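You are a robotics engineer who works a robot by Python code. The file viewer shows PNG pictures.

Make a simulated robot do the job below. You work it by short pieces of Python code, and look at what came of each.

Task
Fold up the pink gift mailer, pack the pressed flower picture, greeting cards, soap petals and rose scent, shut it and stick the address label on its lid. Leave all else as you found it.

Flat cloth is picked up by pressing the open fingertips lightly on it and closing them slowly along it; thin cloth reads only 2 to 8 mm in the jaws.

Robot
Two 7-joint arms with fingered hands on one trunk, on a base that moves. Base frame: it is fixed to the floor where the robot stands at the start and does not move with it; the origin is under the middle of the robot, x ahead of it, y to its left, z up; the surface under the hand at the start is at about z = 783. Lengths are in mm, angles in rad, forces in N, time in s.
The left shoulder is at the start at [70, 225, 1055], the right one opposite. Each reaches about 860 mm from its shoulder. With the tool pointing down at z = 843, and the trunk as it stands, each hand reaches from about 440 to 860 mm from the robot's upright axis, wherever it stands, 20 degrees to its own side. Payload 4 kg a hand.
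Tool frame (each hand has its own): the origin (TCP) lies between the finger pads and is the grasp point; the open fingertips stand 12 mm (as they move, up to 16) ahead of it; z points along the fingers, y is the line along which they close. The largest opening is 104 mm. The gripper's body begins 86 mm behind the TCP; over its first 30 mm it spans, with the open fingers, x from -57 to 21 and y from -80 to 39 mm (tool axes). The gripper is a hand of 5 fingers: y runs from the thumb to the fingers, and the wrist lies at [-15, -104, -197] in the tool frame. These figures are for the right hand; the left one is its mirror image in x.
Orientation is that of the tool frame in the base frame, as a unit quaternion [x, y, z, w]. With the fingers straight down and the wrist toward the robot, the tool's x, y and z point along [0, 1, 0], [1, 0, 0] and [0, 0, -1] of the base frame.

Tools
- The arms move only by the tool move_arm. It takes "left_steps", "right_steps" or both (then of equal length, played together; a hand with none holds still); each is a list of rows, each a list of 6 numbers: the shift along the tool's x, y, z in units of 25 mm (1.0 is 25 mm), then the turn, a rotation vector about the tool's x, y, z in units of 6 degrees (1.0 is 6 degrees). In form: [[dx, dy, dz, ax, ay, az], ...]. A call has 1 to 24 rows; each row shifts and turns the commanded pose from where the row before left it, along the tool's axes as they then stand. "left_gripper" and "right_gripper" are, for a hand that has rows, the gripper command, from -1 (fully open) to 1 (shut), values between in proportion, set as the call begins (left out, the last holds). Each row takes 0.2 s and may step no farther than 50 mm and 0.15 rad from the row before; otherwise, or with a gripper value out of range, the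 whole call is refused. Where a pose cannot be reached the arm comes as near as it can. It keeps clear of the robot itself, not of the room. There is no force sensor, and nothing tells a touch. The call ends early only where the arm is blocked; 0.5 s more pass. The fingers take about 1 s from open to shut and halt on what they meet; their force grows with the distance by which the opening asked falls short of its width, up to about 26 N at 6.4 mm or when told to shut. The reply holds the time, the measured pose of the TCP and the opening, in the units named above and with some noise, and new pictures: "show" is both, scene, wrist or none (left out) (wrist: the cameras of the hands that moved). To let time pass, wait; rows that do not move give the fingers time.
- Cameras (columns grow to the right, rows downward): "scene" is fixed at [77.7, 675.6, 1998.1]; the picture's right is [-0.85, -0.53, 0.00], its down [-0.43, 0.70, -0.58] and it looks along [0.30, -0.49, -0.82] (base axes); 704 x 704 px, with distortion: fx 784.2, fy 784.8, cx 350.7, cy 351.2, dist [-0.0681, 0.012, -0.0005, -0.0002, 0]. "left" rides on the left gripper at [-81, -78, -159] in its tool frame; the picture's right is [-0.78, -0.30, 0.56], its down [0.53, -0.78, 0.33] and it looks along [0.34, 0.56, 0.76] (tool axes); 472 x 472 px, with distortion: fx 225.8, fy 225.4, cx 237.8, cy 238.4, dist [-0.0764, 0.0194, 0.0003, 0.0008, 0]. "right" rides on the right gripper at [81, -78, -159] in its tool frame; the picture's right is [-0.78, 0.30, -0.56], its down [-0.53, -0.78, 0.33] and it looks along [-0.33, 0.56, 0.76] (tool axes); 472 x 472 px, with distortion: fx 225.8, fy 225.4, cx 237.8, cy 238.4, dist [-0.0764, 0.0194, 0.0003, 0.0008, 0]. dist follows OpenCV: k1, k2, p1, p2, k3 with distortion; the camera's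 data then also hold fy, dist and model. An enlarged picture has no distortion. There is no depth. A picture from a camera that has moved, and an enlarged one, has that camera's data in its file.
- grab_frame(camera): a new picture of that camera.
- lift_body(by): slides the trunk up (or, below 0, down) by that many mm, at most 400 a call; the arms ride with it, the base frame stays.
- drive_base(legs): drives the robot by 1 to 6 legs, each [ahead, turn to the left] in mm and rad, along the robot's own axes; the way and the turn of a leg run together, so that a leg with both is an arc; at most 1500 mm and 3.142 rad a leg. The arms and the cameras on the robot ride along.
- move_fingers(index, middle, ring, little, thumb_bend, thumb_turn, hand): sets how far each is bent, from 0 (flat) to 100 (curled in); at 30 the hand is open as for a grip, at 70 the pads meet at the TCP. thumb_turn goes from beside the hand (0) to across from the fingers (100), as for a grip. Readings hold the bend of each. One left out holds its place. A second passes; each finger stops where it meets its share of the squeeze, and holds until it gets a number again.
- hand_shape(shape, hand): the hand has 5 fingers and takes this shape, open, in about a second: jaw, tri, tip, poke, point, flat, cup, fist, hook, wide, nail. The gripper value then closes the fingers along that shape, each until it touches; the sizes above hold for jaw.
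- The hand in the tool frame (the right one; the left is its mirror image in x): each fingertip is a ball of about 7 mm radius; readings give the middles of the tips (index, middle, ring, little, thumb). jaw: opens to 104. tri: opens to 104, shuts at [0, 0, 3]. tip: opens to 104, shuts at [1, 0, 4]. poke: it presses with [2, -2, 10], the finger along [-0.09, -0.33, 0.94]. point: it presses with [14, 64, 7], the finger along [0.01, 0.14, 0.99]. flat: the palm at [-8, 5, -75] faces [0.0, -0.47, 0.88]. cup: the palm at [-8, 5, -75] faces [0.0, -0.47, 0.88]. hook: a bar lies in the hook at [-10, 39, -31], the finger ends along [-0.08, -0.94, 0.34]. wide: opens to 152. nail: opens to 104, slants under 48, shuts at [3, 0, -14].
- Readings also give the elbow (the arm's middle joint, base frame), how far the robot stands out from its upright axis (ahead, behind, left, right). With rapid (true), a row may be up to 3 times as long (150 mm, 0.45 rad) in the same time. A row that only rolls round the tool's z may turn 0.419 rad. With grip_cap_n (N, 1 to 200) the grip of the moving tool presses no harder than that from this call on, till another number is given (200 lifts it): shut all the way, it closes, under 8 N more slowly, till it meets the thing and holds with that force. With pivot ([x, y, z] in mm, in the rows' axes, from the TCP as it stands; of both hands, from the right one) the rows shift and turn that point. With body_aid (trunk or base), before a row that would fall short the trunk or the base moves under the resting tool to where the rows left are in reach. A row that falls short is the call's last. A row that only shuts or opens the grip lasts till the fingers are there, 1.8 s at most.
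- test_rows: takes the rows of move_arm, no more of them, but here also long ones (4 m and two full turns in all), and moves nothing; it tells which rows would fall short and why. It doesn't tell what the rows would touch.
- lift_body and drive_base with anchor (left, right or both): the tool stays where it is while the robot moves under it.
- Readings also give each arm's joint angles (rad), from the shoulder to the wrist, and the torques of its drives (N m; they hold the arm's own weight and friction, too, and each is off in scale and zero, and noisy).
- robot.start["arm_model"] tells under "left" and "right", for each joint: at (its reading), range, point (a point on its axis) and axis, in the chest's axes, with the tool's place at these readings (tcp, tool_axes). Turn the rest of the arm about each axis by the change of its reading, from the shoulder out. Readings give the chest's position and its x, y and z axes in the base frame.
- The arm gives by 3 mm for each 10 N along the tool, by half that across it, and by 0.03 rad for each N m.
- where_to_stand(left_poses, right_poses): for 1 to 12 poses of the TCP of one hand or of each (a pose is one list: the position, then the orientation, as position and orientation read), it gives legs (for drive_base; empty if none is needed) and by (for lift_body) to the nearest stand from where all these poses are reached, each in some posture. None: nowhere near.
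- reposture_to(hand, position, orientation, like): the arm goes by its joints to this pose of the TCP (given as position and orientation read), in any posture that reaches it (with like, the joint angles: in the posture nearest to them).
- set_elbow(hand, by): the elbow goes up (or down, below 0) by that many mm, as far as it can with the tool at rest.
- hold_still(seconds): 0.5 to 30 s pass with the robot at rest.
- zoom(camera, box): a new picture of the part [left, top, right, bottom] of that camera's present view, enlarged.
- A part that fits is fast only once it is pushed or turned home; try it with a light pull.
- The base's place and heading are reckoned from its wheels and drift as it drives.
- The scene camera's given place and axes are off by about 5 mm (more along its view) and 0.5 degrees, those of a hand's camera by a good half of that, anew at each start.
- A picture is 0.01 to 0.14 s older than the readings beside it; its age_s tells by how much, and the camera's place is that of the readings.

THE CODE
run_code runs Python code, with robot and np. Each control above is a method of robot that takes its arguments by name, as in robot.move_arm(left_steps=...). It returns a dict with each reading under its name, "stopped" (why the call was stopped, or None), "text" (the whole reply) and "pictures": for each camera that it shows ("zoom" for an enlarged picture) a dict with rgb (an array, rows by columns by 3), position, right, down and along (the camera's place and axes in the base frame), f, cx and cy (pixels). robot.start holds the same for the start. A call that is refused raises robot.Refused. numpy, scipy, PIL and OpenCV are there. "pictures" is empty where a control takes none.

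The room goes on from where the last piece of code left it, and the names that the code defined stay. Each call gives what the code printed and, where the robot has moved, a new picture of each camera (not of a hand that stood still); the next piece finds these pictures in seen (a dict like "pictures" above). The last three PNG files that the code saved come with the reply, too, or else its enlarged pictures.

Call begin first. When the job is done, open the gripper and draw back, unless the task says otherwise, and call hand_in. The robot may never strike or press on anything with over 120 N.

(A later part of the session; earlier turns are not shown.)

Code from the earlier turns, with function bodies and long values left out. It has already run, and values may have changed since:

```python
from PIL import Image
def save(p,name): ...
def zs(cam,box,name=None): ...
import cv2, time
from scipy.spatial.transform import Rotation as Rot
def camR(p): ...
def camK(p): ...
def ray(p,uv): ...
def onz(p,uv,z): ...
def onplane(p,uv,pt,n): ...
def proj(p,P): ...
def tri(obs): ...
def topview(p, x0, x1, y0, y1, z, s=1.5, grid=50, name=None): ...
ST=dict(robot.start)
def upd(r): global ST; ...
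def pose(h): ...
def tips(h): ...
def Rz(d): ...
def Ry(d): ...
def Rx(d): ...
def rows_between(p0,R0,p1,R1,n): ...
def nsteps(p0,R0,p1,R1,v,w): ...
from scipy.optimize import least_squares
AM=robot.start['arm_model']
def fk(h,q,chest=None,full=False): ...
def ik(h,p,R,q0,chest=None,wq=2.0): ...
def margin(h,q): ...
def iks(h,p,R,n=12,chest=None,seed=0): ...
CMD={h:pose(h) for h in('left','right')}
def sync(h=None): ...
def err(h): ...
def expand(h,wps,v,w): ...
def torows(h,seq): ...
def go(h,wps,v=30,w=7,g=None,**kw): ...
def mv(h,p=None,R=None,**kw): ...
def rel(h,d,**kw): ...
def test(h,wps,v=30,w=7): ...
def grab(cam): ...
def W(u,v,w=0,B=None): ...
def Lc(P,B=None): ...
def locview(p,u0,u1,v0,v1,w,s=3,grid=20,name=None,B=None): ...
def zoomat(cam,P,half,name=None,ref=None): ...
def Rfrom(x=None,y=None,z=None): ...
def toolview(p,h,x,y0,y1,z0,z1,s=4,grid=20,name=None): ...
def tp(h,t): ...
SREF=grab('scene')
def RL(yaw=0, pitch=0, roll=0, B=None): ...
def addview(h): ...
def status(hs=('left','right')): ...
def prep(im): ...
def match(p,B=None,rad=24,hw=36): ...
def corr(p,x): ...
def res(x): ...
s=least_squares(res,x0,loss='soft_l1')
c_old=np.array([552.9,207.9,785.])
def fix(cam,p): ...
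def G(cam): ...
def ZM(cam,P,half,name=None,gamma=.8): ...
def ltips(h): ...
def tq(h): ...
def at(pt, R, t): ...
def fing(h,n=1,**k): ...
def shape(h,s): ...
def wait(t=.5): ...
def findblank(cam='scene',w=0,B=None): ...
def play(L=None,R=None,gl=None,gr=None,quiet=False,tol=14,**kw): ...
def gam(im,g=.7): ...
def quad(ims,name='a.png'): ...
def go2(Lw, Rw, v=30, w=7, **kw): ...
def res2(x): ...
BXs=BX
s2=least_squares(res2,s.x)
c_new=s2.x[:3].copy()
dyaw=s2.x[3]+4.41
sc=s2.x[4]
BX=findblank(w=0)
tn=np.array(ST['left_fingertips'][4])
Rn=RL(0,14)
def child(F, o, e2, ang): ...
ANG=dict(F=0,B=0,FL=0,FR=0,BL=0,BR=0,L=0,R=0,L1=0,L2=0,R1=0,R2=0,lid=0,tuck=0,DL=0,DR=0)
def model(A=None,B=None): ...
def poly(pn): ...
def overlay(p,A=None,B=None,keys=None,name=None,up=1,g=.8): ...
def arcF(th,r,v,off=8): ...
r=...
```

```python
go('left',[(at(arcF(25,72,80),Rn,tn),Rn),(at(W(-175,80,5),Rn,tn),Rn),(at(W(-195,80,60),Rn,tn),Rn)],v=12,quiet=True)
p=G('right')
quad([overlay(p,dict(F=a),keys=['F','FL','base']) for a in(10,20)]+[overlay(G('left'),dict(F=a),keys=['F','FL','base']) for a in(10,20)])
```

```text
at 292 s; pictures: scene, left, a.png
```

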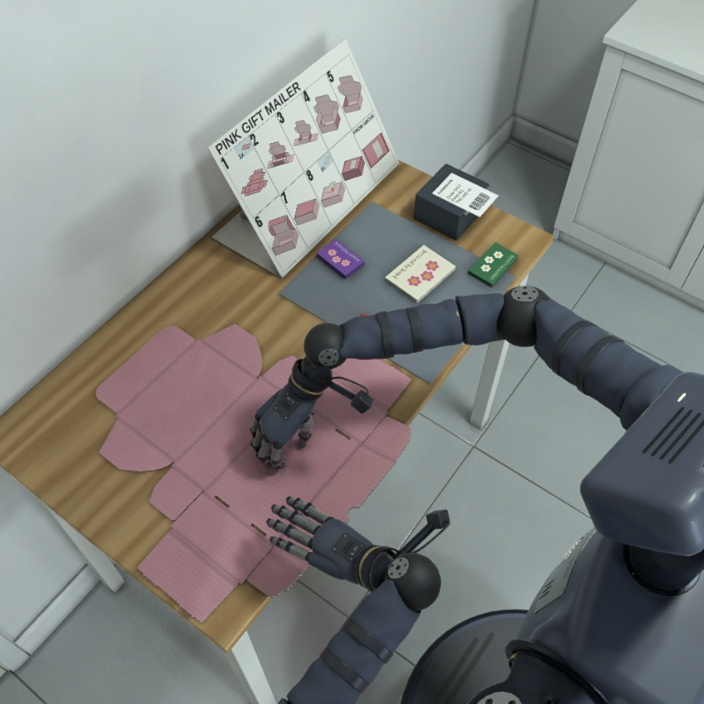

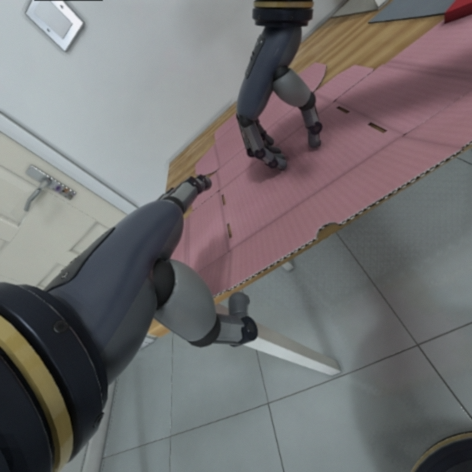

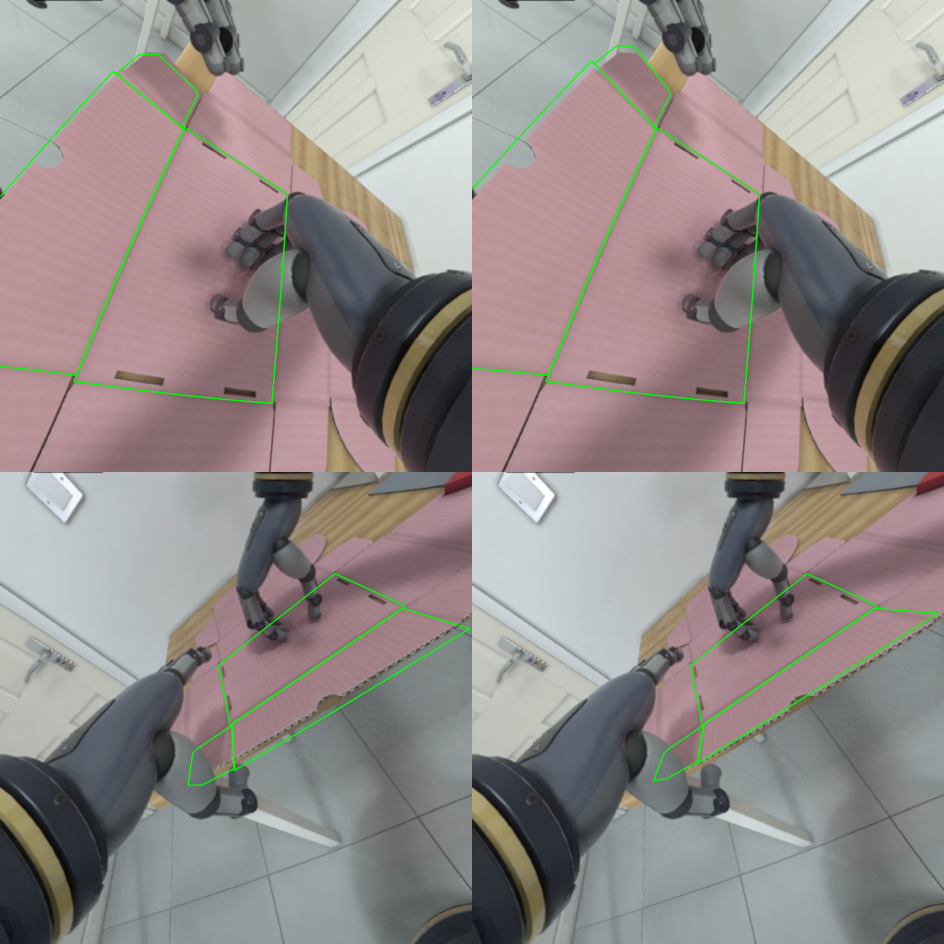

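```python
mv('left',at(W(-195,120,100),Rn,tn),Rn,quiet=True)
shape('left','flat'); wait(1); print(ST['left_fingertips'])
tm=np.array(ST['left_fingertips'][1])
Rf=RL(-30,15)
print(test('left',[(at(W(-185,-10,60),Rf,tm),Rf),(at(W(-175,-15,5),Rf,tm),Rf),(at(W(-145,-15,5),Rf,tm),Rf),(at(arcF(90,58,-15),RL(-30,0),tm),RL(-30,0))]))
go('left',[(at(W(-185,0,90),Rf,tm),Rf),(at(W(-175,-18,4),Rf,tm),Rf)],v=25)
print(ltips('left').round(1))
```

```text
left hand would fall short: row 2 (row 2: joint 4 at its end (1 is at the shoulder); short by 5.0 mm and 0.0 rad; the last pose is in reach with the trunk moved by 50.0 mm; with body_aid the robot looks for a place from which the rows are in reach)
left fingertips at the last pose, as now bent (base frame): [[425.0, 330.0, 919.0], [438.0, 352.0, 917.0], [430.0, 374.0, 919.0], [409.0, 397.0, 926.0], [312.0, 350.0, 881.0]]
Traceback (most recent call last):
  File "code39", line 2, in <module>
    mv('left',at(W(-195,120,100),Rn,tn),Rn,quiet=True)
    ~~^^^^^^^^^^^^^^^^^^^^^^^^^^^^^^^^^^^^^^^^^^^^^^^^
  File "code7", line 77, in mv
    def mv(h,p=None,R=None,**kw): return go(h,[(p,R)],**kw)
                                         ~~^^^^^^^^^^^^^^^^
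  File "code7", line 76, in go
    return play(L=s,gl=g,**kw) if h=='left' else play(R=s,gr=g,**kw)
           ~~~~^^^^^^^^^^^^^^^
  File "code30", line 11, in play
    if 'fall short' in tt: print(tt); raise RuntimeError('rows out of reach; nothing moved in this chunk')
                                      ^^^^^^^^^^^^^^^^^^^^^^^^^^^^^^^^^^^^^^^^^^^^^^^^^^^^^^^^^^^^^^^^^^^^
RuntimeError: rows out of reach; nothing moved in this chunk
at 292 s; pictures: scene
```

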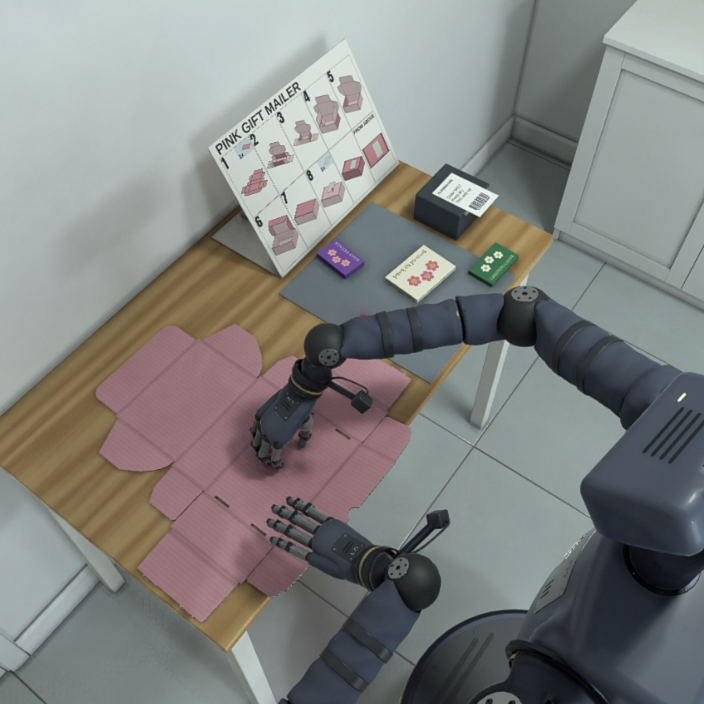

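```python
tm=np.array([11.9,104.6,-17.7]); Rf=RL(-35,15)
wp=[(at(W(-90,40,75),RL(-30,14),tm),RL(-30,14)),(at(W(-180,-15,50),Rf,tm),Rf)]
print(test('left',wp+[(at(W(-175,-18,4),Rf,tm),Rf),(at(W(-145,-18,4),Rf,tm),Rf),(at(arcF(90,58,-18),RL(-30,0),tm),RL(-30,0))]))
go('left',wp[:1],v=25)
shape('left','flat'); wait(1); print(ST['left_fingertips'])
go('left',wp[1:]+[(at(W(-175,-18,4),Rf,tm),Rf)],v=20)
print(ltips('left').round(1))
```

```text
every row is in reach
left fingertips at the last pose, as now bent (base frame): [[389.0, 188.0, 845.0], [410.0, 201.0, 840.0], [415.0, 224.0, 844.0], [410.0, 253.0, 857.0], [296.0, 266.0, 835.0]]
left loc [-180.4   79.4   31.3] err [-0.1  1.2 -1.2] [-0.1 -0.  -0. ] open 106.2 q [ 0.88  0.95 -1.47  2.41  0.18 -1.08  1.14] marg 0.1 elb [187. 715. 994.]
[[-12.2, 95.6, -24.8], [10.4, 106.0, -19.9], [32.7, 96.9, -23.8], [54.4, 76.5, -36.7], [-40.3, 56.4, -47.1]]
left loc [-261.7   28.2  -39.7] err [-0.8  0.7  0.5] [ 0.1 -0.1 -0.1] open 0.1 q [ 0.64  0.79 -1.64  2.38 -0.24 -1.12  1.22] marg 0.14 elb [162. 683. 930.]
[[-198.5  -31.4    9. ]
 [-176.3  -19.4    7. ]
 [-171.5    4.5    8.5]
 [-177.8   35.5   15.7]
 [-250.4  -29.3   20.3]]
at 298 s; pictures: scene, left
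```

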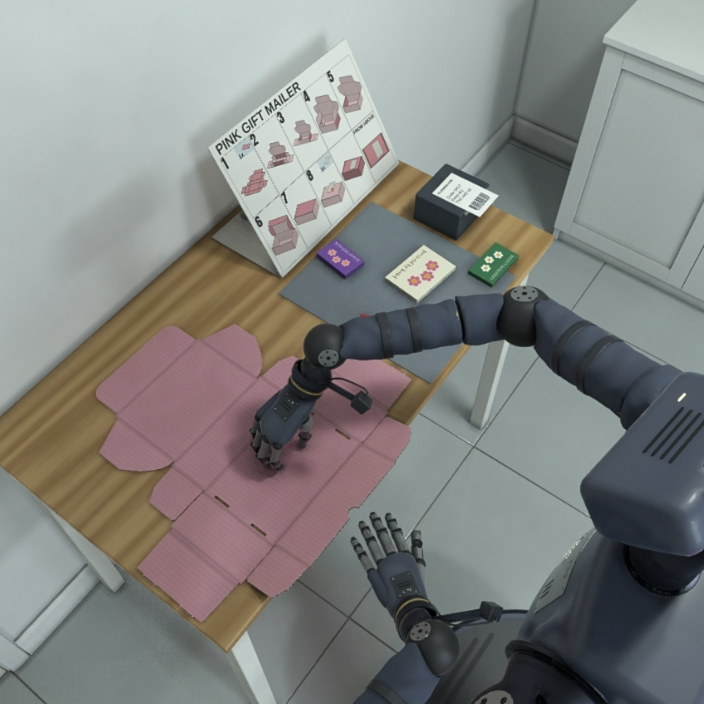

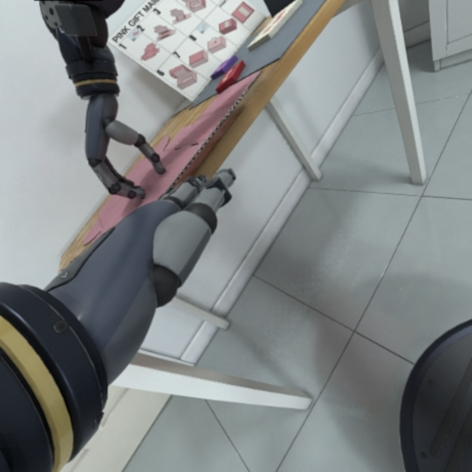

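```python
tm=np.mean(ST['left_fingertips'][1:3],0)
go('left',[(at(W(-168,-14,3),RL(-28,15),tm),RL(-28,15)),(at(W(-140,-14,4),RL(-26,15),tm),RL(-26,15))],v=10,quiet=True)
for th,r,pt in [(30,60,15),(50,60,12),(70,60,8),(90,60,4)]:
    R=RL(-24,pt); mv('left',at(arcF(th,r,-14),R,tm),R,v=7,quiet=True); print(th,ltips('left')[1:3].round(1).tolist(),tq('left'))
overlay(G('right'),dict(F=90),name='a.png',up=2)
```

```text
30 [[-133.3, -26.6, 18.9], [-134.9, -1.0, 17.6]] [ 8.54  3.04  5.95  4.52 -1.43  0.39 -0.2 ]
50 [[-125.2, -27.6, 33.8], [-124.3, -2.7, 35.3]] [11.01  1.76  7.7   3.75 -2.22  0.57 -0.23]
70 [[-108.9, -25.8, 43.3], [-104.7, -3.0, 51.2]] [11.94  1.48  8.19  2.87 -2.31  0.68 -0.2 ]
90 [[-90.7, -27.2, 51.6], [-83.3, -4.9, 62.9]] [11.49  2.37  7.58  1.58 -1.76  0.49 -0.17]
at 304 s; pictures: scene, left, a.png
```

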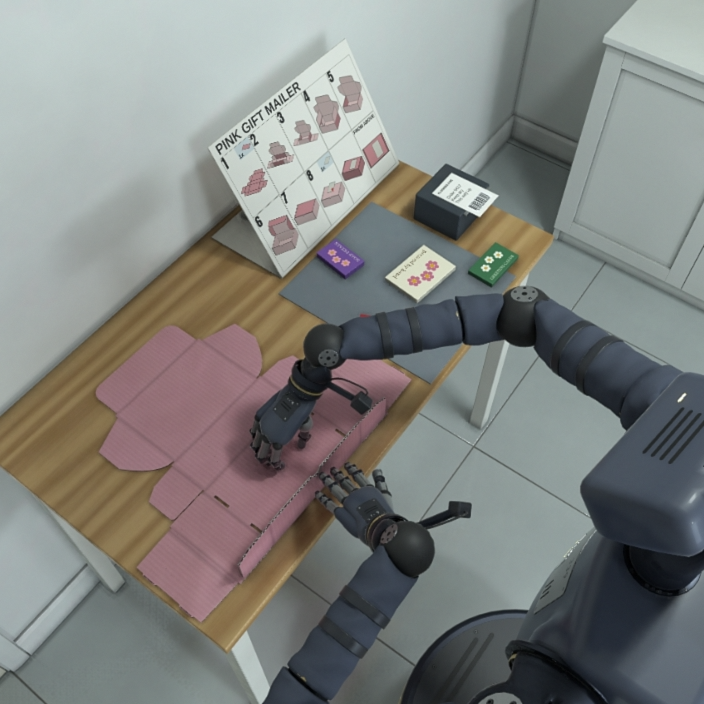

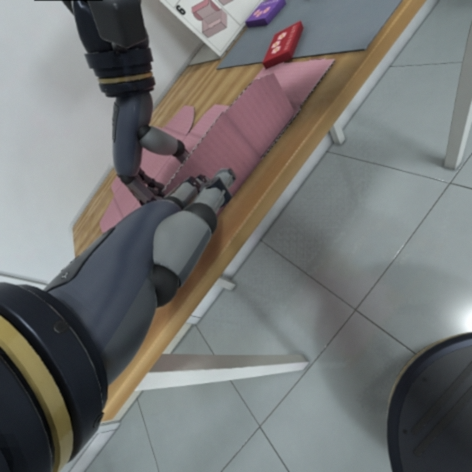

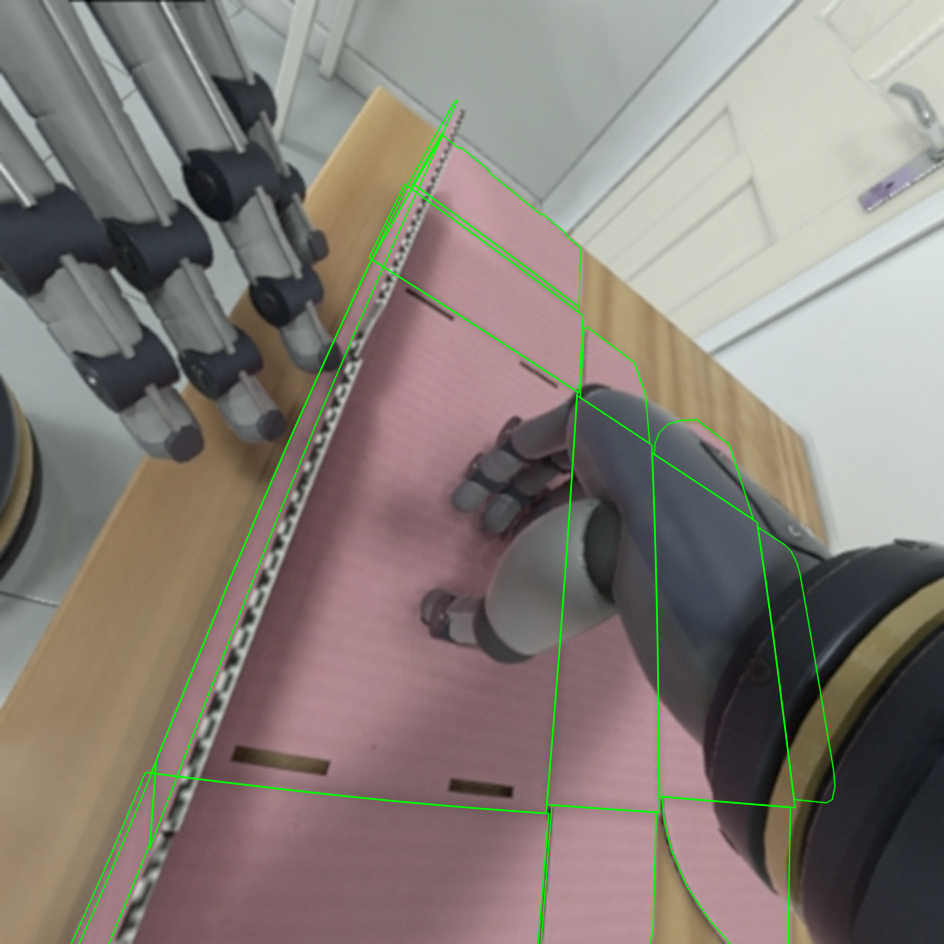

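```python
def edgefit(p,key,A,rng,edges,B=None,panel=None):
    # scan one hinge angle; score = image gradient across the panel's listed edges
    g=cv2.GaussianBlur(np.log(p['rgb'].astype(np.float32)+8),(0,0),1.0); gx=cv2.Sobel(g,cv2.CV_32F,1,0); gy=cv2.Sobel(g,cv2.CV_32F,0,1); sc=[]
    for a in rng:
        P=poly(model({**A,key:a},B)[panel or key]); tot=[]
        for i in edges:
            uv=proj(p,np.linspace(P[i],P[(i+1)%len(P)],40)); t=np.gradient(uv,axis=0); n=np.c_[-t[:,1],t[:,0]]; n/=np.linalg.norm(n,axis=1,keepdims=True)+1e-9
            u=uv.astype(np.float32); X=cv2.remap(gx,u[None,:,0],u[None,:,1],1)[0]; Y=cv2.remap(gy,u[None,:,0],u[None,:,1],1)[0]
            tot.append(np.minimum(np.linalg.norm(X*n[:,:1]+Y*n[:,1:],axis=1),1.5).mean())
        sc.append(np.mean(tot))
    sc=np.array(sc); idx=[i for i in range(1,len(sc)-1) if sc[i]>=sc[i-1] and sc[i]>=sc[i+1]]; idx.sort(key=lambda i:-sc[i])
    return [(float(rng[i]),round(float(sc[i]),2)) for i in idx[:3]]
R=RL(-24,2)
go('left',[(at(arcF(a,58,-14),R,tm),R) for a in(100,110,117)],v=6,quiet=True); print(ltips('left')[1:3].round(1).tolist(),tq('left'))
p=G('right'); print(edgefit(p,'F',ANG,np.arange(90,140),[2])); i1=overlay(p,dict(F=120),keys=['F','FL','base'])
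go('left',[(at(arcF(a,58,-14),R,tm),R) for a in(100,80,65)],v=10,quiet=True); wait(2)
p=G('right'); e=edgefit(p,'F',ANG,np.arange(60,120),[2]); print(e); i2=overlay(p,dict(F=e[0][0]),keys=['F','FL','base'])
quad([i1,i2])
```

```text
[[-62.5, -27.2, 50.4], [-57.2, -4.8, 60.0]] [11.57  3.66  6.85  0.37 -1.13 -0.01 -0.02]
[(117.0, 0.89), (94.0, 0.35), (98.0, 0.34)]
[(75.0, 0.98), (91.0, 0.89), (88.0, 0.82)]
at 310 s; pictures: scene, left, a.png
```

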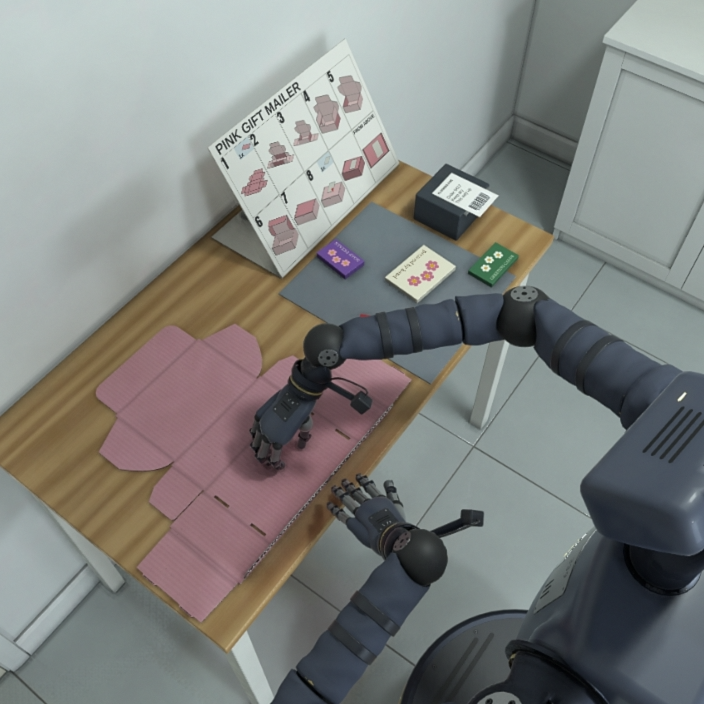

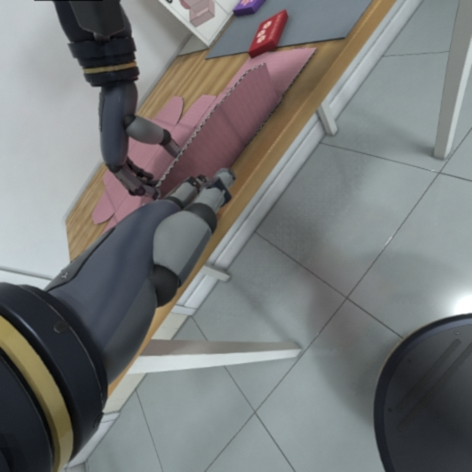

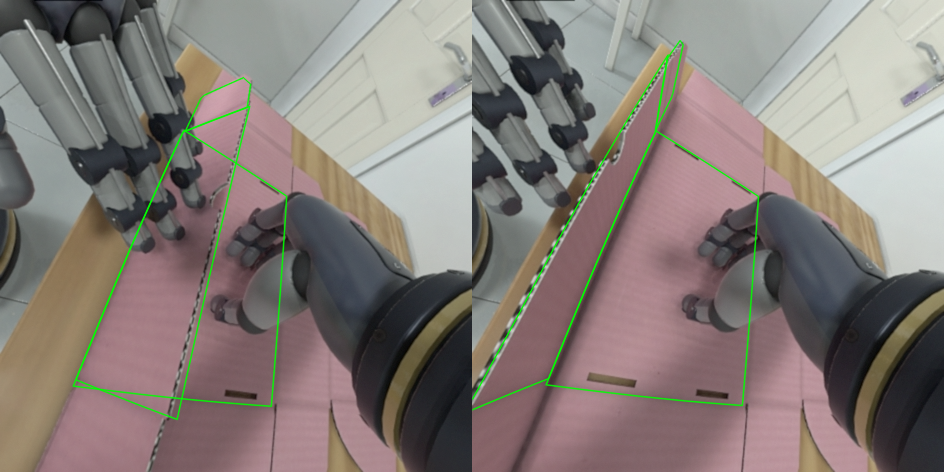

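```python
go('right',[(W(5,-25,22),None),(W(25,-22,22),None),(W(25,-22,14),None),(W(25,-22,6),None)],v=8,quiet=True)
R=RL(-24,-4)
go('left',[(at(arcF(a,57,-14),R,tm),R) for a in(85,100,115,125,134)],v=7,quiet=True); print(ltips('left')[1:3].round(1).tolist(),tq('left'))
p=G('right'); e=edgefit(p,'F',ANG,np.arange(100,150),[2]); print(e); i1=overlay(p,dict(F=e[0][0]),keys=['F','FL','base'])
go('left',[(at(arcF(a,57,-14),R,tm),R) for a in(115,95,72)],v=10,quiet=True); wait(3)
p=G('right'); e=edgefit(p,'F',ANG,np.arange(60,120),[2]); print(e); i2=overlay(p,dict(F=90),keys=['F','FL','base'])
quad([i1,i2])
```

```text
[[-46.1, -28.8, 46.7], [-47.8, -1.6, 42.5]] [12.17  2.69  7.62 -0.79 -1.59  0.41 -0.01]
[(134.0, 0.73), (132.0, 0.67), (101.0, 0.35)]
[(94.0, 1.07), (90.0, 1.05), (76.0, 0.75)]
at 320 s; pictures: scene, right, left, a.png
```

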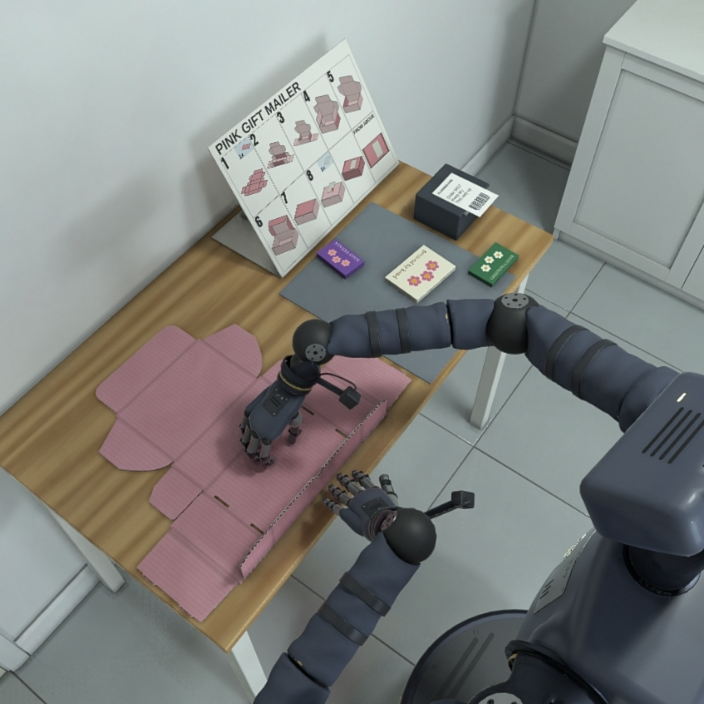

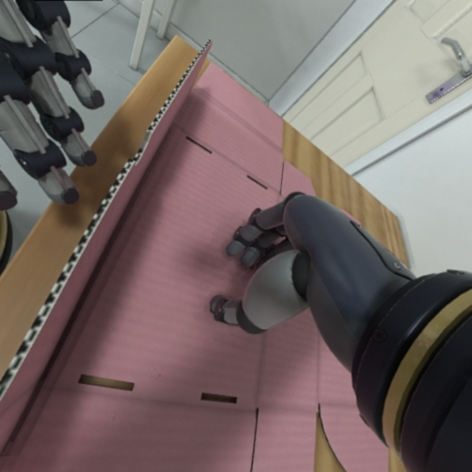

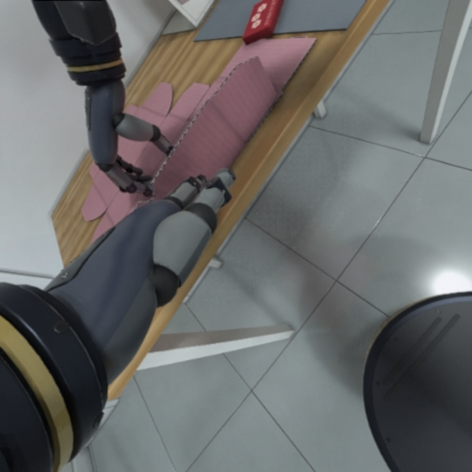

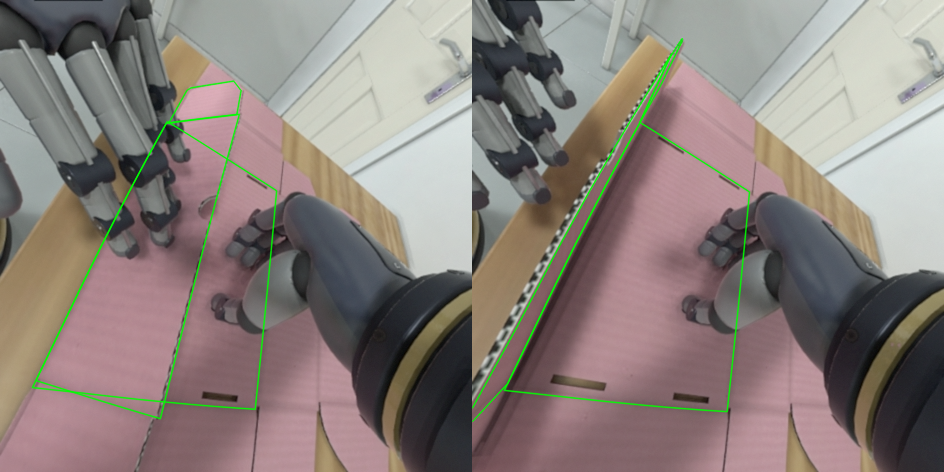

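```python
ANG['F']=92
go('left',[(at(W(-150,20,100),RL(-30,0),tm),RL(-30,0)),(W(-120,260,150),RL(-50,0))],v=30)
mv('right',W(25,-22,125),quiet=True,g=0.0)
BX=findblank(w=0)
mv('right',W(-76,-25,125),RL(0,0),g=0.0)
mv('right',W(-75,-25,48),RL(0,0),v=15)
print(ltips('right').round(1))
overlay(G('right'),name='a.png',up=2)
```

```text
left hand would fall short: row 3 (row 3: joint 4 at its end (1 is at the shoulder); short by 14.0 mm and 0.017 rad; another posture of the arm reaches the last pose; with body_aid the robot looks for a place from which the rows are in reach)
left fingertips at the last pose, as now bent (base frame): [[445.0, 397.0, 955.0], [470.0, 401.0, 949.0], [480.0, 424.0, 950.0], [486.0, 453.0, 963.0], [398.0, 413.0, 977.0]]
Traceback (most recent call last):
  File "code44", line 3, in <module>
    go('left',[(at(W(-150,20,100),RL(-30,0),tm),RL(-30,0)),(W(-120,260,150),RL(-50,0))],v=30)
    ~~^^^^^^^^^^^^^^^^^^^^^^^^^^^^^^^^^^^^^^^^^^^^^^^^^^^^^^^^^^^^^^^^^^^^^^^^^^^^^^^^^^^^^^^
  File "code7", line 76, in go
    return play(L=s,gl=g,**kw) if h=='left' else play(R=s,gr=g,**kw)
           ~~~~^^^^^^^^^^^^^^^
  File "code30", line 11, in play
    if 'fall short' in tt: print(tt); raise RuntimeError('rows out of reach; nothing moved in this chunk')
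                                      ^^^^^^^^^^^^^^^^^^^^^^^^^^^^^^^^^^^^^^^^^^^^^^^^^^^^^^^^^^^^^^^^^^^^
RuntimeError: rows out of reach; nothing moved in this chunk
at 320 s; pictures: scene
```

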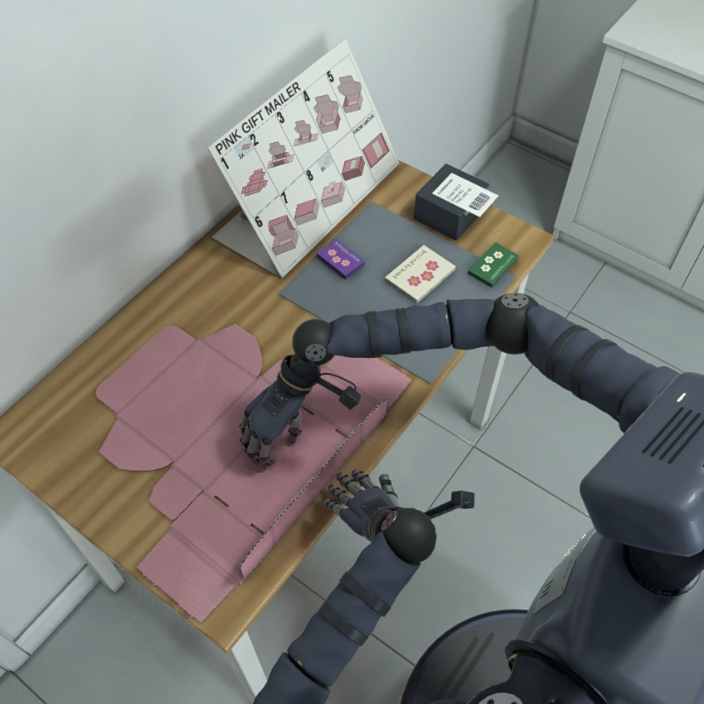

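```python
go('left',[(at(W(-112,-10,105),RL(-35,-4),tm),RL(-35,-4)),(at(W(-60,130,130),RL(-45,0),tm),RL(-45,0)),(W(-40,380,150),RL(-60,0))],v=30)
mv('right',W(25,-22,125),quiet=True,g=0.0)
BX=findblank(w=0)
mv('right',W(-76,-25,125),RL(0,0),g=0.0)
mv('right',W(-75,-25,48),RL(0,0),v=15)
print(ltips('right').round(1))
overlay(G('right'),name='a.png',up=2)
```

```text
left loc [-38.5 378.6 147.8] err [ 1.4 -1.5 -2.2] [-0.4  0.1 -0.3] open 0.1 q [ 1.1   1.16 -0.9   1.42  1.85 -1.35 -0.87] marg 0.66 elb [ 163.  759. 1069.]
blank {'c': array([497.957, 213.597, 782.   ]), 'yaw': np.float64(-5.926761159692603)} 14 16 0.9997416360208785
right loc [-76.  -24.7 126.3] err [0.  0.3 1.3] [ 0.2 -0.1 -0.1] open 51.9 q [ 1.52  0.41 -1.58  1.95  0.86 -1.54  1.56] marg 0.46 elb [ 257. -116. 1108.]
right loc [-74.5 -27.4  47.2] err [ 0.2 -2.5 -0.8] [-0.1  0.5 -0.1] open 51.9 q [ 1.41  0.4  -1.7   1.89  0.72 -1.44  1.62] marg 0.57 elb [ 257. -111. 1075.]
[[ -41.5  -21.4   42.3]
 [ -41.2  -38.3   42.9]
 [ -40.1  -54.4   47.1]
 [ -38.8  -69.8   59.4]
 [-108.4  -27.1   44.1]]
at 329 s; pictures: scene, right, left, a.png
```

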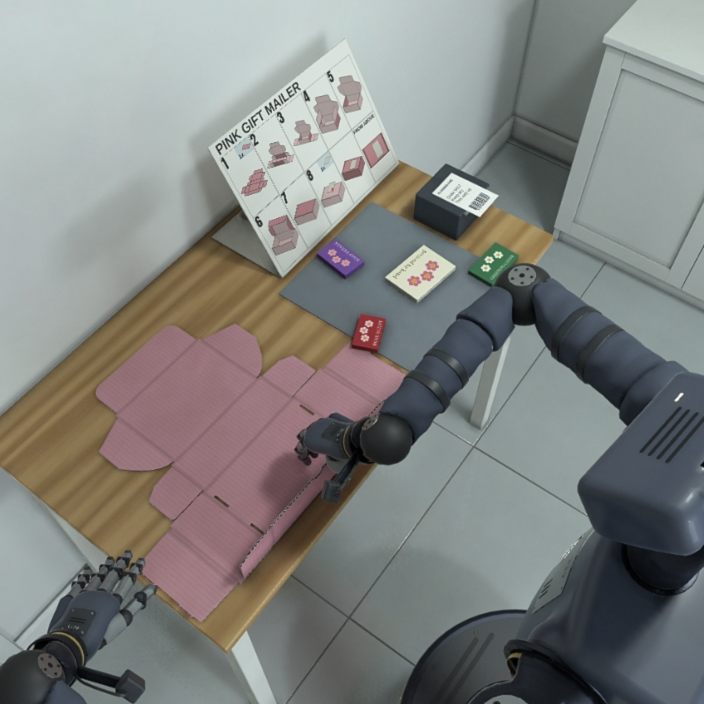

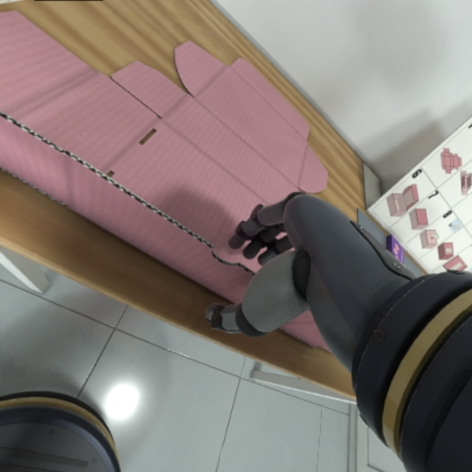

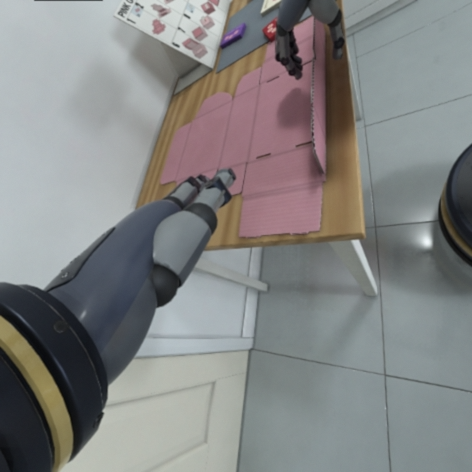

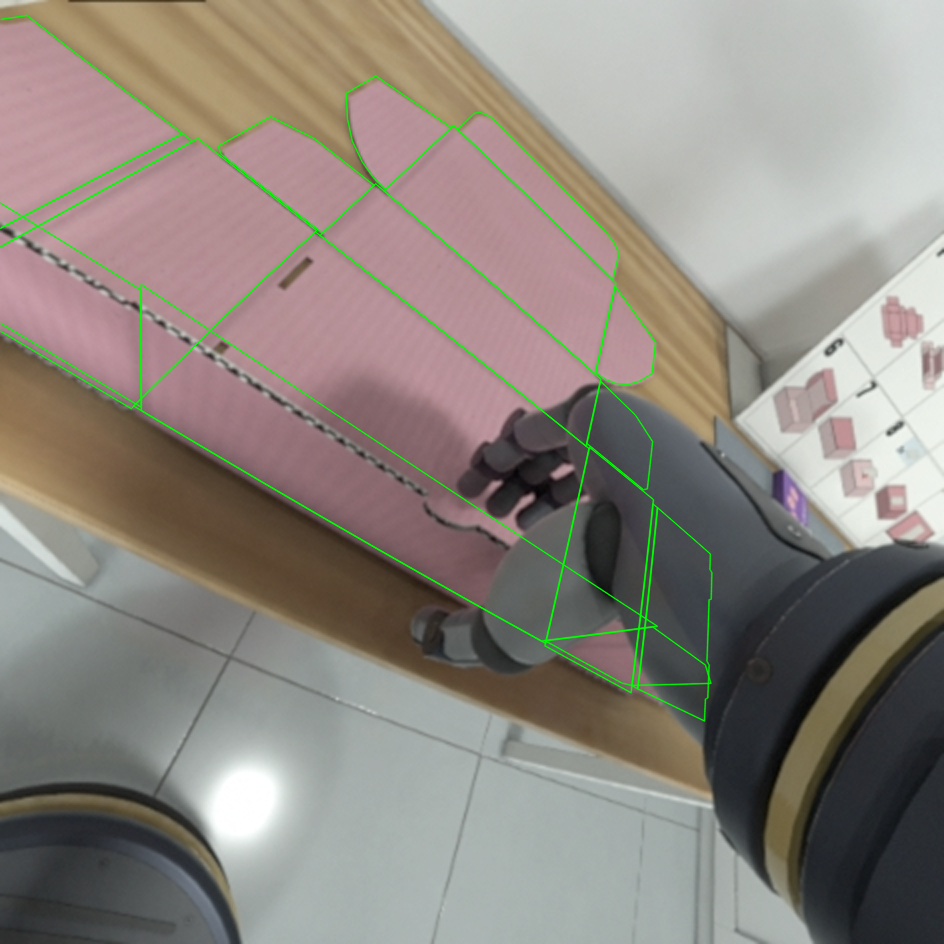

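```python
ANG['F']=88
MCP=np.array([[9,29,-79],[-11,32,-79],[-28,28,-80],[-44,21,-84.]]); FL=np.array([[45,26,18],[48,28,19],[46,26,18],[37,20,17.]])
def chain(m,t,L,bulge,k=.75):
    d=np.linalg.norm(t-m); e=(t-m)/d; b=bulge-e*(bulge@e); b/=np.linalg.norm(b)
    def pts(a): 
        an=np.array([0,a,a+k*a]); return np.cumsum(np.c_[L*np.cos(an),L*np.sin(an)],0)
    lo,hi=0,2.0
    for i in range(25):
        a=(lo+hi)/2
        if np.linalg.norm(pts(a)[-1])>d: lo=a
        else: hi=a
    P=pts(a); th=np.arctan2(P[-1,1],P[-1,0]); c,s_=np.cos(th),np.sin(th); P=P@np.array([[c,-s_],[s_,c]])
    return [m]+[m+e*x-b*y for x,y in P[:2]]+[t]
def handspheres(h,T=None):
    T=np.array(T if T is not None else ST[h+'_fingertips'],float).copy(); sg=1 if h=='right' else -1; T[:,0]*=sg; S=[]
    def cap(a,b,r,nm,r2=None):
        a=np.array(a,float);b=np.array(b,float); n=max(2,int(np.linalg.norm(b-a)/6)+1)
        for i in range(n): f=i/(n-1); S.append((a+(b-a)*f,r if r2 is None else r+(r2-r)*f,nm))
    for i,nm in enumerate(['index','middle','ring','little']):
        e=T[i]-MCP[i]; J=chain(MCP[i],T[i],FL[i],np.array([0,e[2],-e[1]]))
        cap(J[0],J[1],8.5,nm+'1');cap(J[1],J[2],8,nm+'2');cap(J[2],J[3],7.5,nm+'T',7)
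        cap([MCP[i][0]*.8-3,-48,-115],MCP[i]+[0,-3,-2],16,'palm',11)
    C=np.array([8,-26,-93.]); J=chain(C,T[4],np.array([47,35,20.]),np.array([.6 if T[4][0]>20 else .1,-1,.3]),k=1.2)
    cap(J[0],J[1],13,'thumb1',12);cap(J[1],J[2],8.5,'thumb2');cap(J[2],J[3],8,'thumbT',7)
    ax=np.array([0,.602,.7985]); c=np.array([-15,-62,-133.]); b=np.array([0,.7985,-.602])
    for d in(0,-18):
        for a in np.arange(0,360,30): S.append((c+ax*d+26*(np.cos(np.radians(a))*b+np.sin(np.radians(a))*np.array([1,0,0])),10,'flange'))
    cap([-15,-82,-165],[-15,-104,-197],30,'wrist',42); cap([15,-78,-159],[75,-84,-167],8,'cam'); S.append((np.array([84,-84,-167.]),22,'cam'))
    P=np.array([x[0] for x in S]); P[:,0]*=sg
    return P,np.array([x[1] for x in S]),np.array([x[2] for x in S])
def worldspheres(h,p=None,R=None,T=None,elbow=None):
    if p is None: p,R=pose(h)
    P,r,nm=handspheres(h,T); P=P@R.T+p
    if elbow is not None:
        wr=p+R@np.array([-15 if h=='right' else 15,-104,-197.]); F=np.linspace(wr,elbow,14)
        P=np.vstack([P,F]); r=np.r_[r,np.linspace(36,48,14)]; nm=np.r_[nm,['forearm']*14]
    return P,r,nm
def dpanel(P,pn):
    (O,M),pts=pn; Q=(P-O)@M; pts=np.array(pts,float); a=pts; b=np.roll(pts,-1,0); e=b-a
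    t=np.clip(((Q[:,None,:2]-a)*e).sum(2)/(e*e).sum(1),0,1); d2=np.linalg.norm(Q[:,None,:2]-a-t[...,None]*e,axis=2).min(1)
    x=Q[:,0:1];y=Q[:,1:2]; cr=((a[:,1]>y)!=(b[:,1]>y))&(x<e[:,0]*(y-a[:,1])/(e[:,1]+1e-12)+a[:,0]); ins=cr.sum(1)%2==1
    return np.hypot(np.where(ins,0,d2),Q[:,2])-.8
TAB=dict(c=np.array([553.2,205.5,780.4]),yaw=-4.515)
def dtable(P):
    Q=Lc(P,TAB); lo=np.array([-176,-742,-90.]); hi=np.array([420,292,0.]); d=np.maximum(lo-Q,Q-hi)
    return np.where((d>0).any(1),np.linalg.norm(np.maximum(d,0),axis=1),d.max(1))
def clear(h,p=None,R=None,A=None,B=None,T=None,thr=4,elbow=None,other=None):
    P,r,nm=worldspheres(h,p,R,T,elbow); out={}
    D={k:dpanel(P,pn)-r for k,pn in model(A,B).items()}; D['table']=dtable(P)-r
    if other is not None: D['otherhand']=(np.linalg.norm(P[:,None]-other[0],axis=2)-other[1]).min(1)-r
    for k,d in D.items():
        for n in set(nm[d<thr]): out[f'{n}-{k}']=round(float(d[nm==n].min()),1)
    return dict(sorted(out.items(),key=lambda x:x[1]))
def drawhand(im,p,S,up=1,col=(255,255,0)):
    P,r,nm=S; uv=(proj(p,P)+.5)*up; dist=(P-p['position'])@camR(p)[2]
    for u,rr,d in zip(uv,r,dist):
        if d>20 and abs(u).max()<5000: cv2.circle(im,(int(u[0]),int(u[1])),int(rr*p['f']*up/d),col,1)
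    return im
z=ZM('scene',W(-90,0,90),100); i1=drawhand(overlay(z),z,worldspheres('right'))
z=ZM('scene',tp('left',[0,0,-60]),100); i2=drawhand(overlay(z),z,worldspheres('left'))
Image.fromarray(np.hstack([i1,i2])).save('a.png')
s_=G('scene'); print(Lc(onz(s_,[[227,651],[553,237],[400,161],[0,463],[0,414]],780.4),TAB))
```

```text
[[-179.532  292.941    0.   ]
 [-177.736 -750.157    0.   ]
 [ 215.642 -755.213    0.   ]
 [ 346.249  290.139    0.   ]
 [ 424.51   225.352    0.   ]]
at 329 s; pictures: a.png
```

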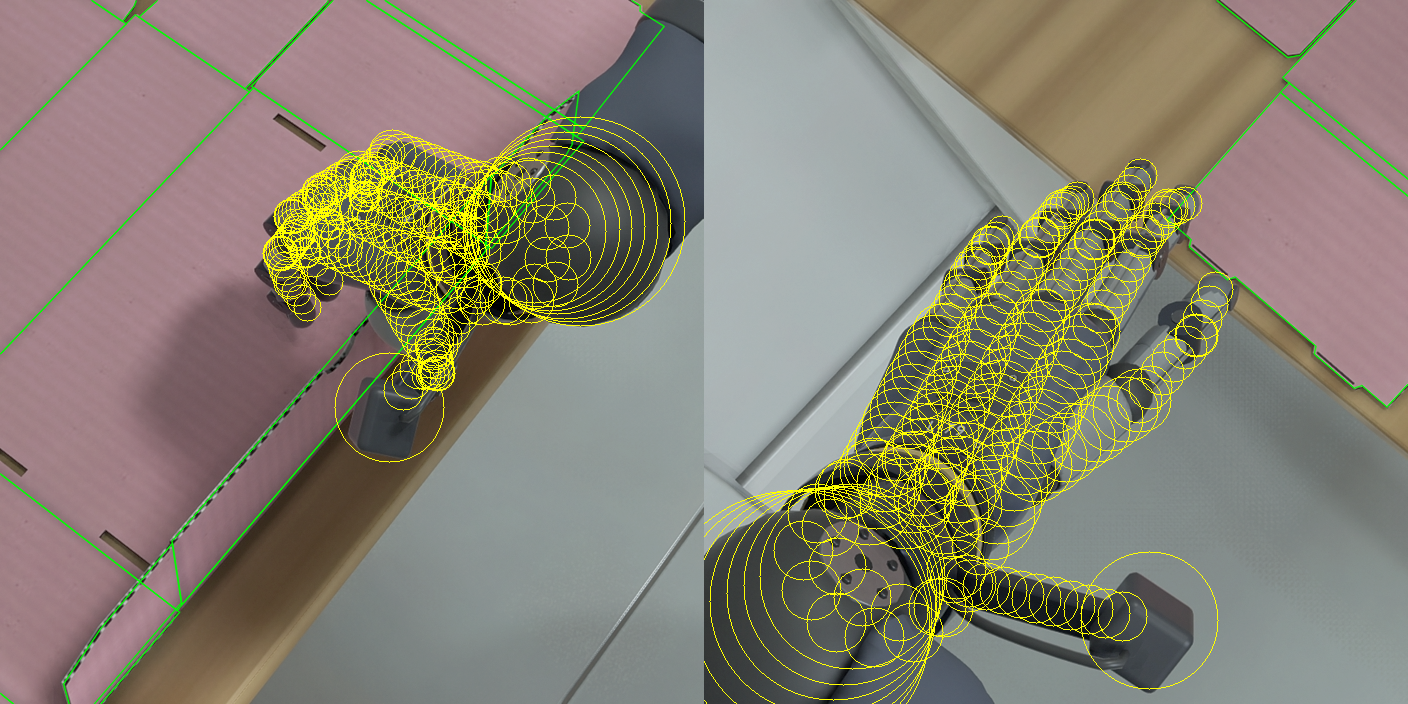

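```python
TAB=dict(c=np.array([553.2,205.5,780.4]),yaw=-4.515)
def dtable(P):
    Q=Lc(P,TAB); lo=np.array([-179,-752,-90.]); hi=np.array([424,293,0.]); d=np.maximum(lo-Q,Q-hi)
    return np.where((d>0).any(1),np.linalg.norm(np.maximum(d,0),axis=1),d.max(1))
def chestat(dx=0,dz=0):
    cp=np.array(ST['chest position']); cR=np.array(ST['chest axes']).T
    return cp+cR[:,0]*dx+[0,0,dz],cR
def optpose(h,T,tpt,target,R0,A,B,q0,chest=None,skip=(),mg=7,wR=25,other=None,ignore=(),wq=3,tabmg=None):
    P0,r,nm=handspheres(h,T); M=[pn for k,pn in model(A,B).items() if k not in ignore]; rg=np.array(AM[h]['range'])
    keep=~np.isin(nm,skip); wr=np.array([-15 if h=='right' else 15,-104,-197.]); tpt=np.array(tpt,float)
    rr=np.r_[r[keep],np.linspace(36,48,8)]
    def f(q):
        p,R,J=fk(h,q,chest,True); P=np.vstack([P0[keep]@R.T+p,np.linspace(p+R@wr,J[3],8)])
        d=np.min([dpanel(P,pn) for pn in M],0)-rr; dt=dtable(P)-rr
        if other is not None: d=np.minimum(d,(np.linalg.norm(P[:,None]-other[0][::2],axis=2)-other[1][::2]).min(1)-rr-8)
        return np.r_[5*(p+R@tpt-target),wR*Rot.from_matrix(R0.T@R).as_rotvec(),wq*(q-q0),.7*np.maximum(0,mg-d),.7*np.maximum(0,(tabmg or mg)-dt),60*np.maximum(0,.3-margin(h,q))]
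    s=least_squares(f,np.clip(q0,rg[:,0]+.02,rg[:,1]-.02),bounds=(rg[:,0],rg[:,1]),max_nfev=25)
    p,R,J=fk(h,s.x,chest,True); return s.x,p,R,J[3],float(np.linalg.norm(p+R@tpt-target))
def Rplane(e,n,tilt):
    # hand lying along e with its palm side toward n; tilt 62 = flat hand parallel, 0 = jaw along e
    e=np.array(e,float);n=np.array(n,float);e/=np.linalg.norm(e);n=n-e*(n@e);n/=np.linalg.norm(n);a=np.radians(tilt)
    y=np.sin(a)*e-np.cos(a)*n; z=np.cos(a)*e+np.sin(a)*n; return np.c_[np.cross(y,z),y,z]
def LV(v,B=None): return Rz((B or BX)['yaw'])@np.array(v,float)
def onpanel(k,x,y,off,A=None,B=None):
    O,M=model(A,B)[k][0]; return O+M@np.array([x,y,off],float)
B2=dict(c=W(-10,55),yaw=-4.6)
Tb=np.array([[-6,63,1],[11,84,-4],[30,87,-14],[50,70,-28],[-42,56,-47.]])
for dx,dz in[(60,-120),(100,-120)]:
    ch=chestat(dx,dz); q=None; print(dx,dz)
    for th,r in [(25,72),(45,72),(70,72),(95,72),(115,70),(134,68)]:
        a=np.radians(min(th+5,105)); R0=Rplane(LV([0,-1,0],B2),LV([-np.sin(a),0,np.cos(a)],B2),38)
        tg=onpanel('B',-100,r,-8,dict(B=th),B2)
        if q is None:
            qs=iks('left',at(tg,R0,Tb[0]),R0,10,ch); qs.sort(key=lambda q:-margin('left',q).min()); print([x.round(2) for x in qs[:3]]); q=qs[0] if qs else np.array(ST['left_joint angles'])
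        q,p,R,el,e=optpose('left',Tb,Tb[0],tg,R0,dict(B=th),B2,q,ch,skip=['indexT'])
        print(th,q.round(2),round(e,1),np.degrees(Rot.from_matrix(R@R0.T).as_rotvec()).round(0),Lc(el,B2).round(0),clear('left',p,R,dict(B=th),B2,Tb,elbow=el))
```

```text
60 -120
[array([ 1.18,  0.49, -1.3 ,  0.36, -0.22,  1.71, -2.39]), array([ 1.14,  0.48, -1.08,  0.36, -0.42,  1.72, -2.35]), array([ 1.12,  0.46, -0.92,  0.36, -0.57,  1.74, -2.33])]
25 [ 1.47  0.42 -1.78  0.3  -0.23  1.74 -1.71] 1.6 [28. 32. -0.] [-142.  279.  186.] {'ring1-BL': -9.3, 'middle1-BL': -7.7, 'ring2-BL': -5.7, 'ringT-table': -4.9, 'middle2-table': -4.2, 'middleT-table': -3.7, 'thumb2-DL': -2.5, 'ring2-table': -2.4, 'indexT-B': -0.3, 'littleT-BL': 0.6, 'indexT-lid': 1.2, 'middle1-table': 1.2, 'ringT-BL': 2.0, 'indexT-BL': 2.4, 'index1-BL': 2.4, 'index2-BL': 2.5, 'index2-B': 2.8, 'thumb1-DL': 3.2, 'palm-BL': 3.3, 'indexT-DL': 3.7}
45 [ 1.49  0.47 -1.9   0.37 -0.07  1.77 -2.04] 0.7 [25. 35. -3.] [-147.  293.  192.] {'ring1-BL': -7.8, 'littleT-BL': -2.2, 'little2-BL': -1.1, 'palm-BL': -0.0, 'indexT-B': 0.4, 'little1-BL': 0.8, 'thumb1-DL': 0.8, 'ring2-BL': 2.3, 'indexT-lid': 2.5}
70 [ 1.26  0.77 -1.35  0.91 -0.37  1.46 -2.74] 0.2 [14. 13. -0.] [-208.  379.  151.] {'indexT-B': 0.2, 'indexT-lid': 2.4}
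95 [ 0.81  0.72 -0.49  1.21 -0.98  1.5  -2.77] 0.2 [15. 16.  5.] [-250.  374.   61.] {'indexT-B': 0.3, 'indexT-lid': 2.6}
115 [ 0.65  0.52 -0.03  1.4  -1.42  1.72 -2.78] 0.1 [21.  8.  7.] [-257.  326.    7.] {'indexT-B': 0.3, 'indexT-lid': 3.9}
134 [ 0.62  0.57 -0.06  1.59 -1.54  1.71 -2.79] 0.2 [32. -1.  9.] [-270.  341.    8.] {'indexT-B': 0.4, 'littleT-BL': 1.8}
100 -120
[array([ 1.11,  0.74, -1.33,  0.83, -0.16,  1.49, -2.38]), array([ 0.93,  0.67, -0.86,  0.83, -0.52,  1.54, -2.23]), array([ 0.92,  0.66, -0.83,  0.83, -0.55,  1.55, -2.22])]
25 [ 1.46  0.53 -1.78  0.51 -0.19  1.74 -1.65] 1.5 [27. 37. -6.] [-116.  312.  186.] {'ring1-BL': -8.4, 'ring2-BL': -4.9, 'middle2-table': -3.5, 'middle1-BL': -3.1, 'middleT-table': -3.0, 'thumb1-DL': -2.3, 'ringT-table': -1.7, 'indexT-B': -0.4, 'ring2-table': -0.4, 'ringT-BL': 0.1, 'middle1-table': 0.1, 'thumb2-DL': 0.2, 'ringT-B': 1.0, 'indexT-lid': 1.3, 'thumbT-table': 3.0, 'indexT-BL': 3.2, 'littleT-BL': 3.4, 'index2-BL': 3.7, 'index2-B': 4.0}
45 [ 1.54  0.58 -1.93  0.61 -0.09  1.74 -1.99] 0.4 [28. 38. -8.] [-121.  325.  206.] {'ring1-BL': -4.2, 'little2-BL': -0.7, 'littleT-BL': -0.4, 'little1-BL': -0.3, 'indexT-B': 0.4, 'ringT-BL': 1.6, 'ringT-B': 1.8, 'indexT-lid': 2.5, 'ring2-BL': 2.9, 'thumb1-DL': 3.1}
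70 [ 1.24  0.92 -1.38  1.16 -0.34  1.35 -2.74] 0.2 [14. 13. -1.] [-202.  413.  156.] {'indexT-B': 0.2, 'indexT-lid': 2.5, 'littleT-table': 4.0}
95 [ 0.85  0.93 -0.73  1.39 -0.77  1.35 -2.77] 0.1 [18. 18.  4.] [-241.  419.   96.] {'indexT-B': 0.2, 'indexT-lid': 2.5}
115 [ 0.56  0.72 -0.17  1.55 -1.19  1.55 -2.77] 0.1 [20.  8.  5.] [-258.  377.   20.] {'indexT-B': 0.3, 'indexT-lid': 3.9}
134 [ 0.5   0.6   0.01  1.71 -1.46  1.71 -2.78] 0.2 [29. -2.  7.] [-259.  349.   -7.] {'indexT-B': 0.4, 'littleT-BL': 2.0}
at 329 s; pictures: none, as the robot has not moved
```

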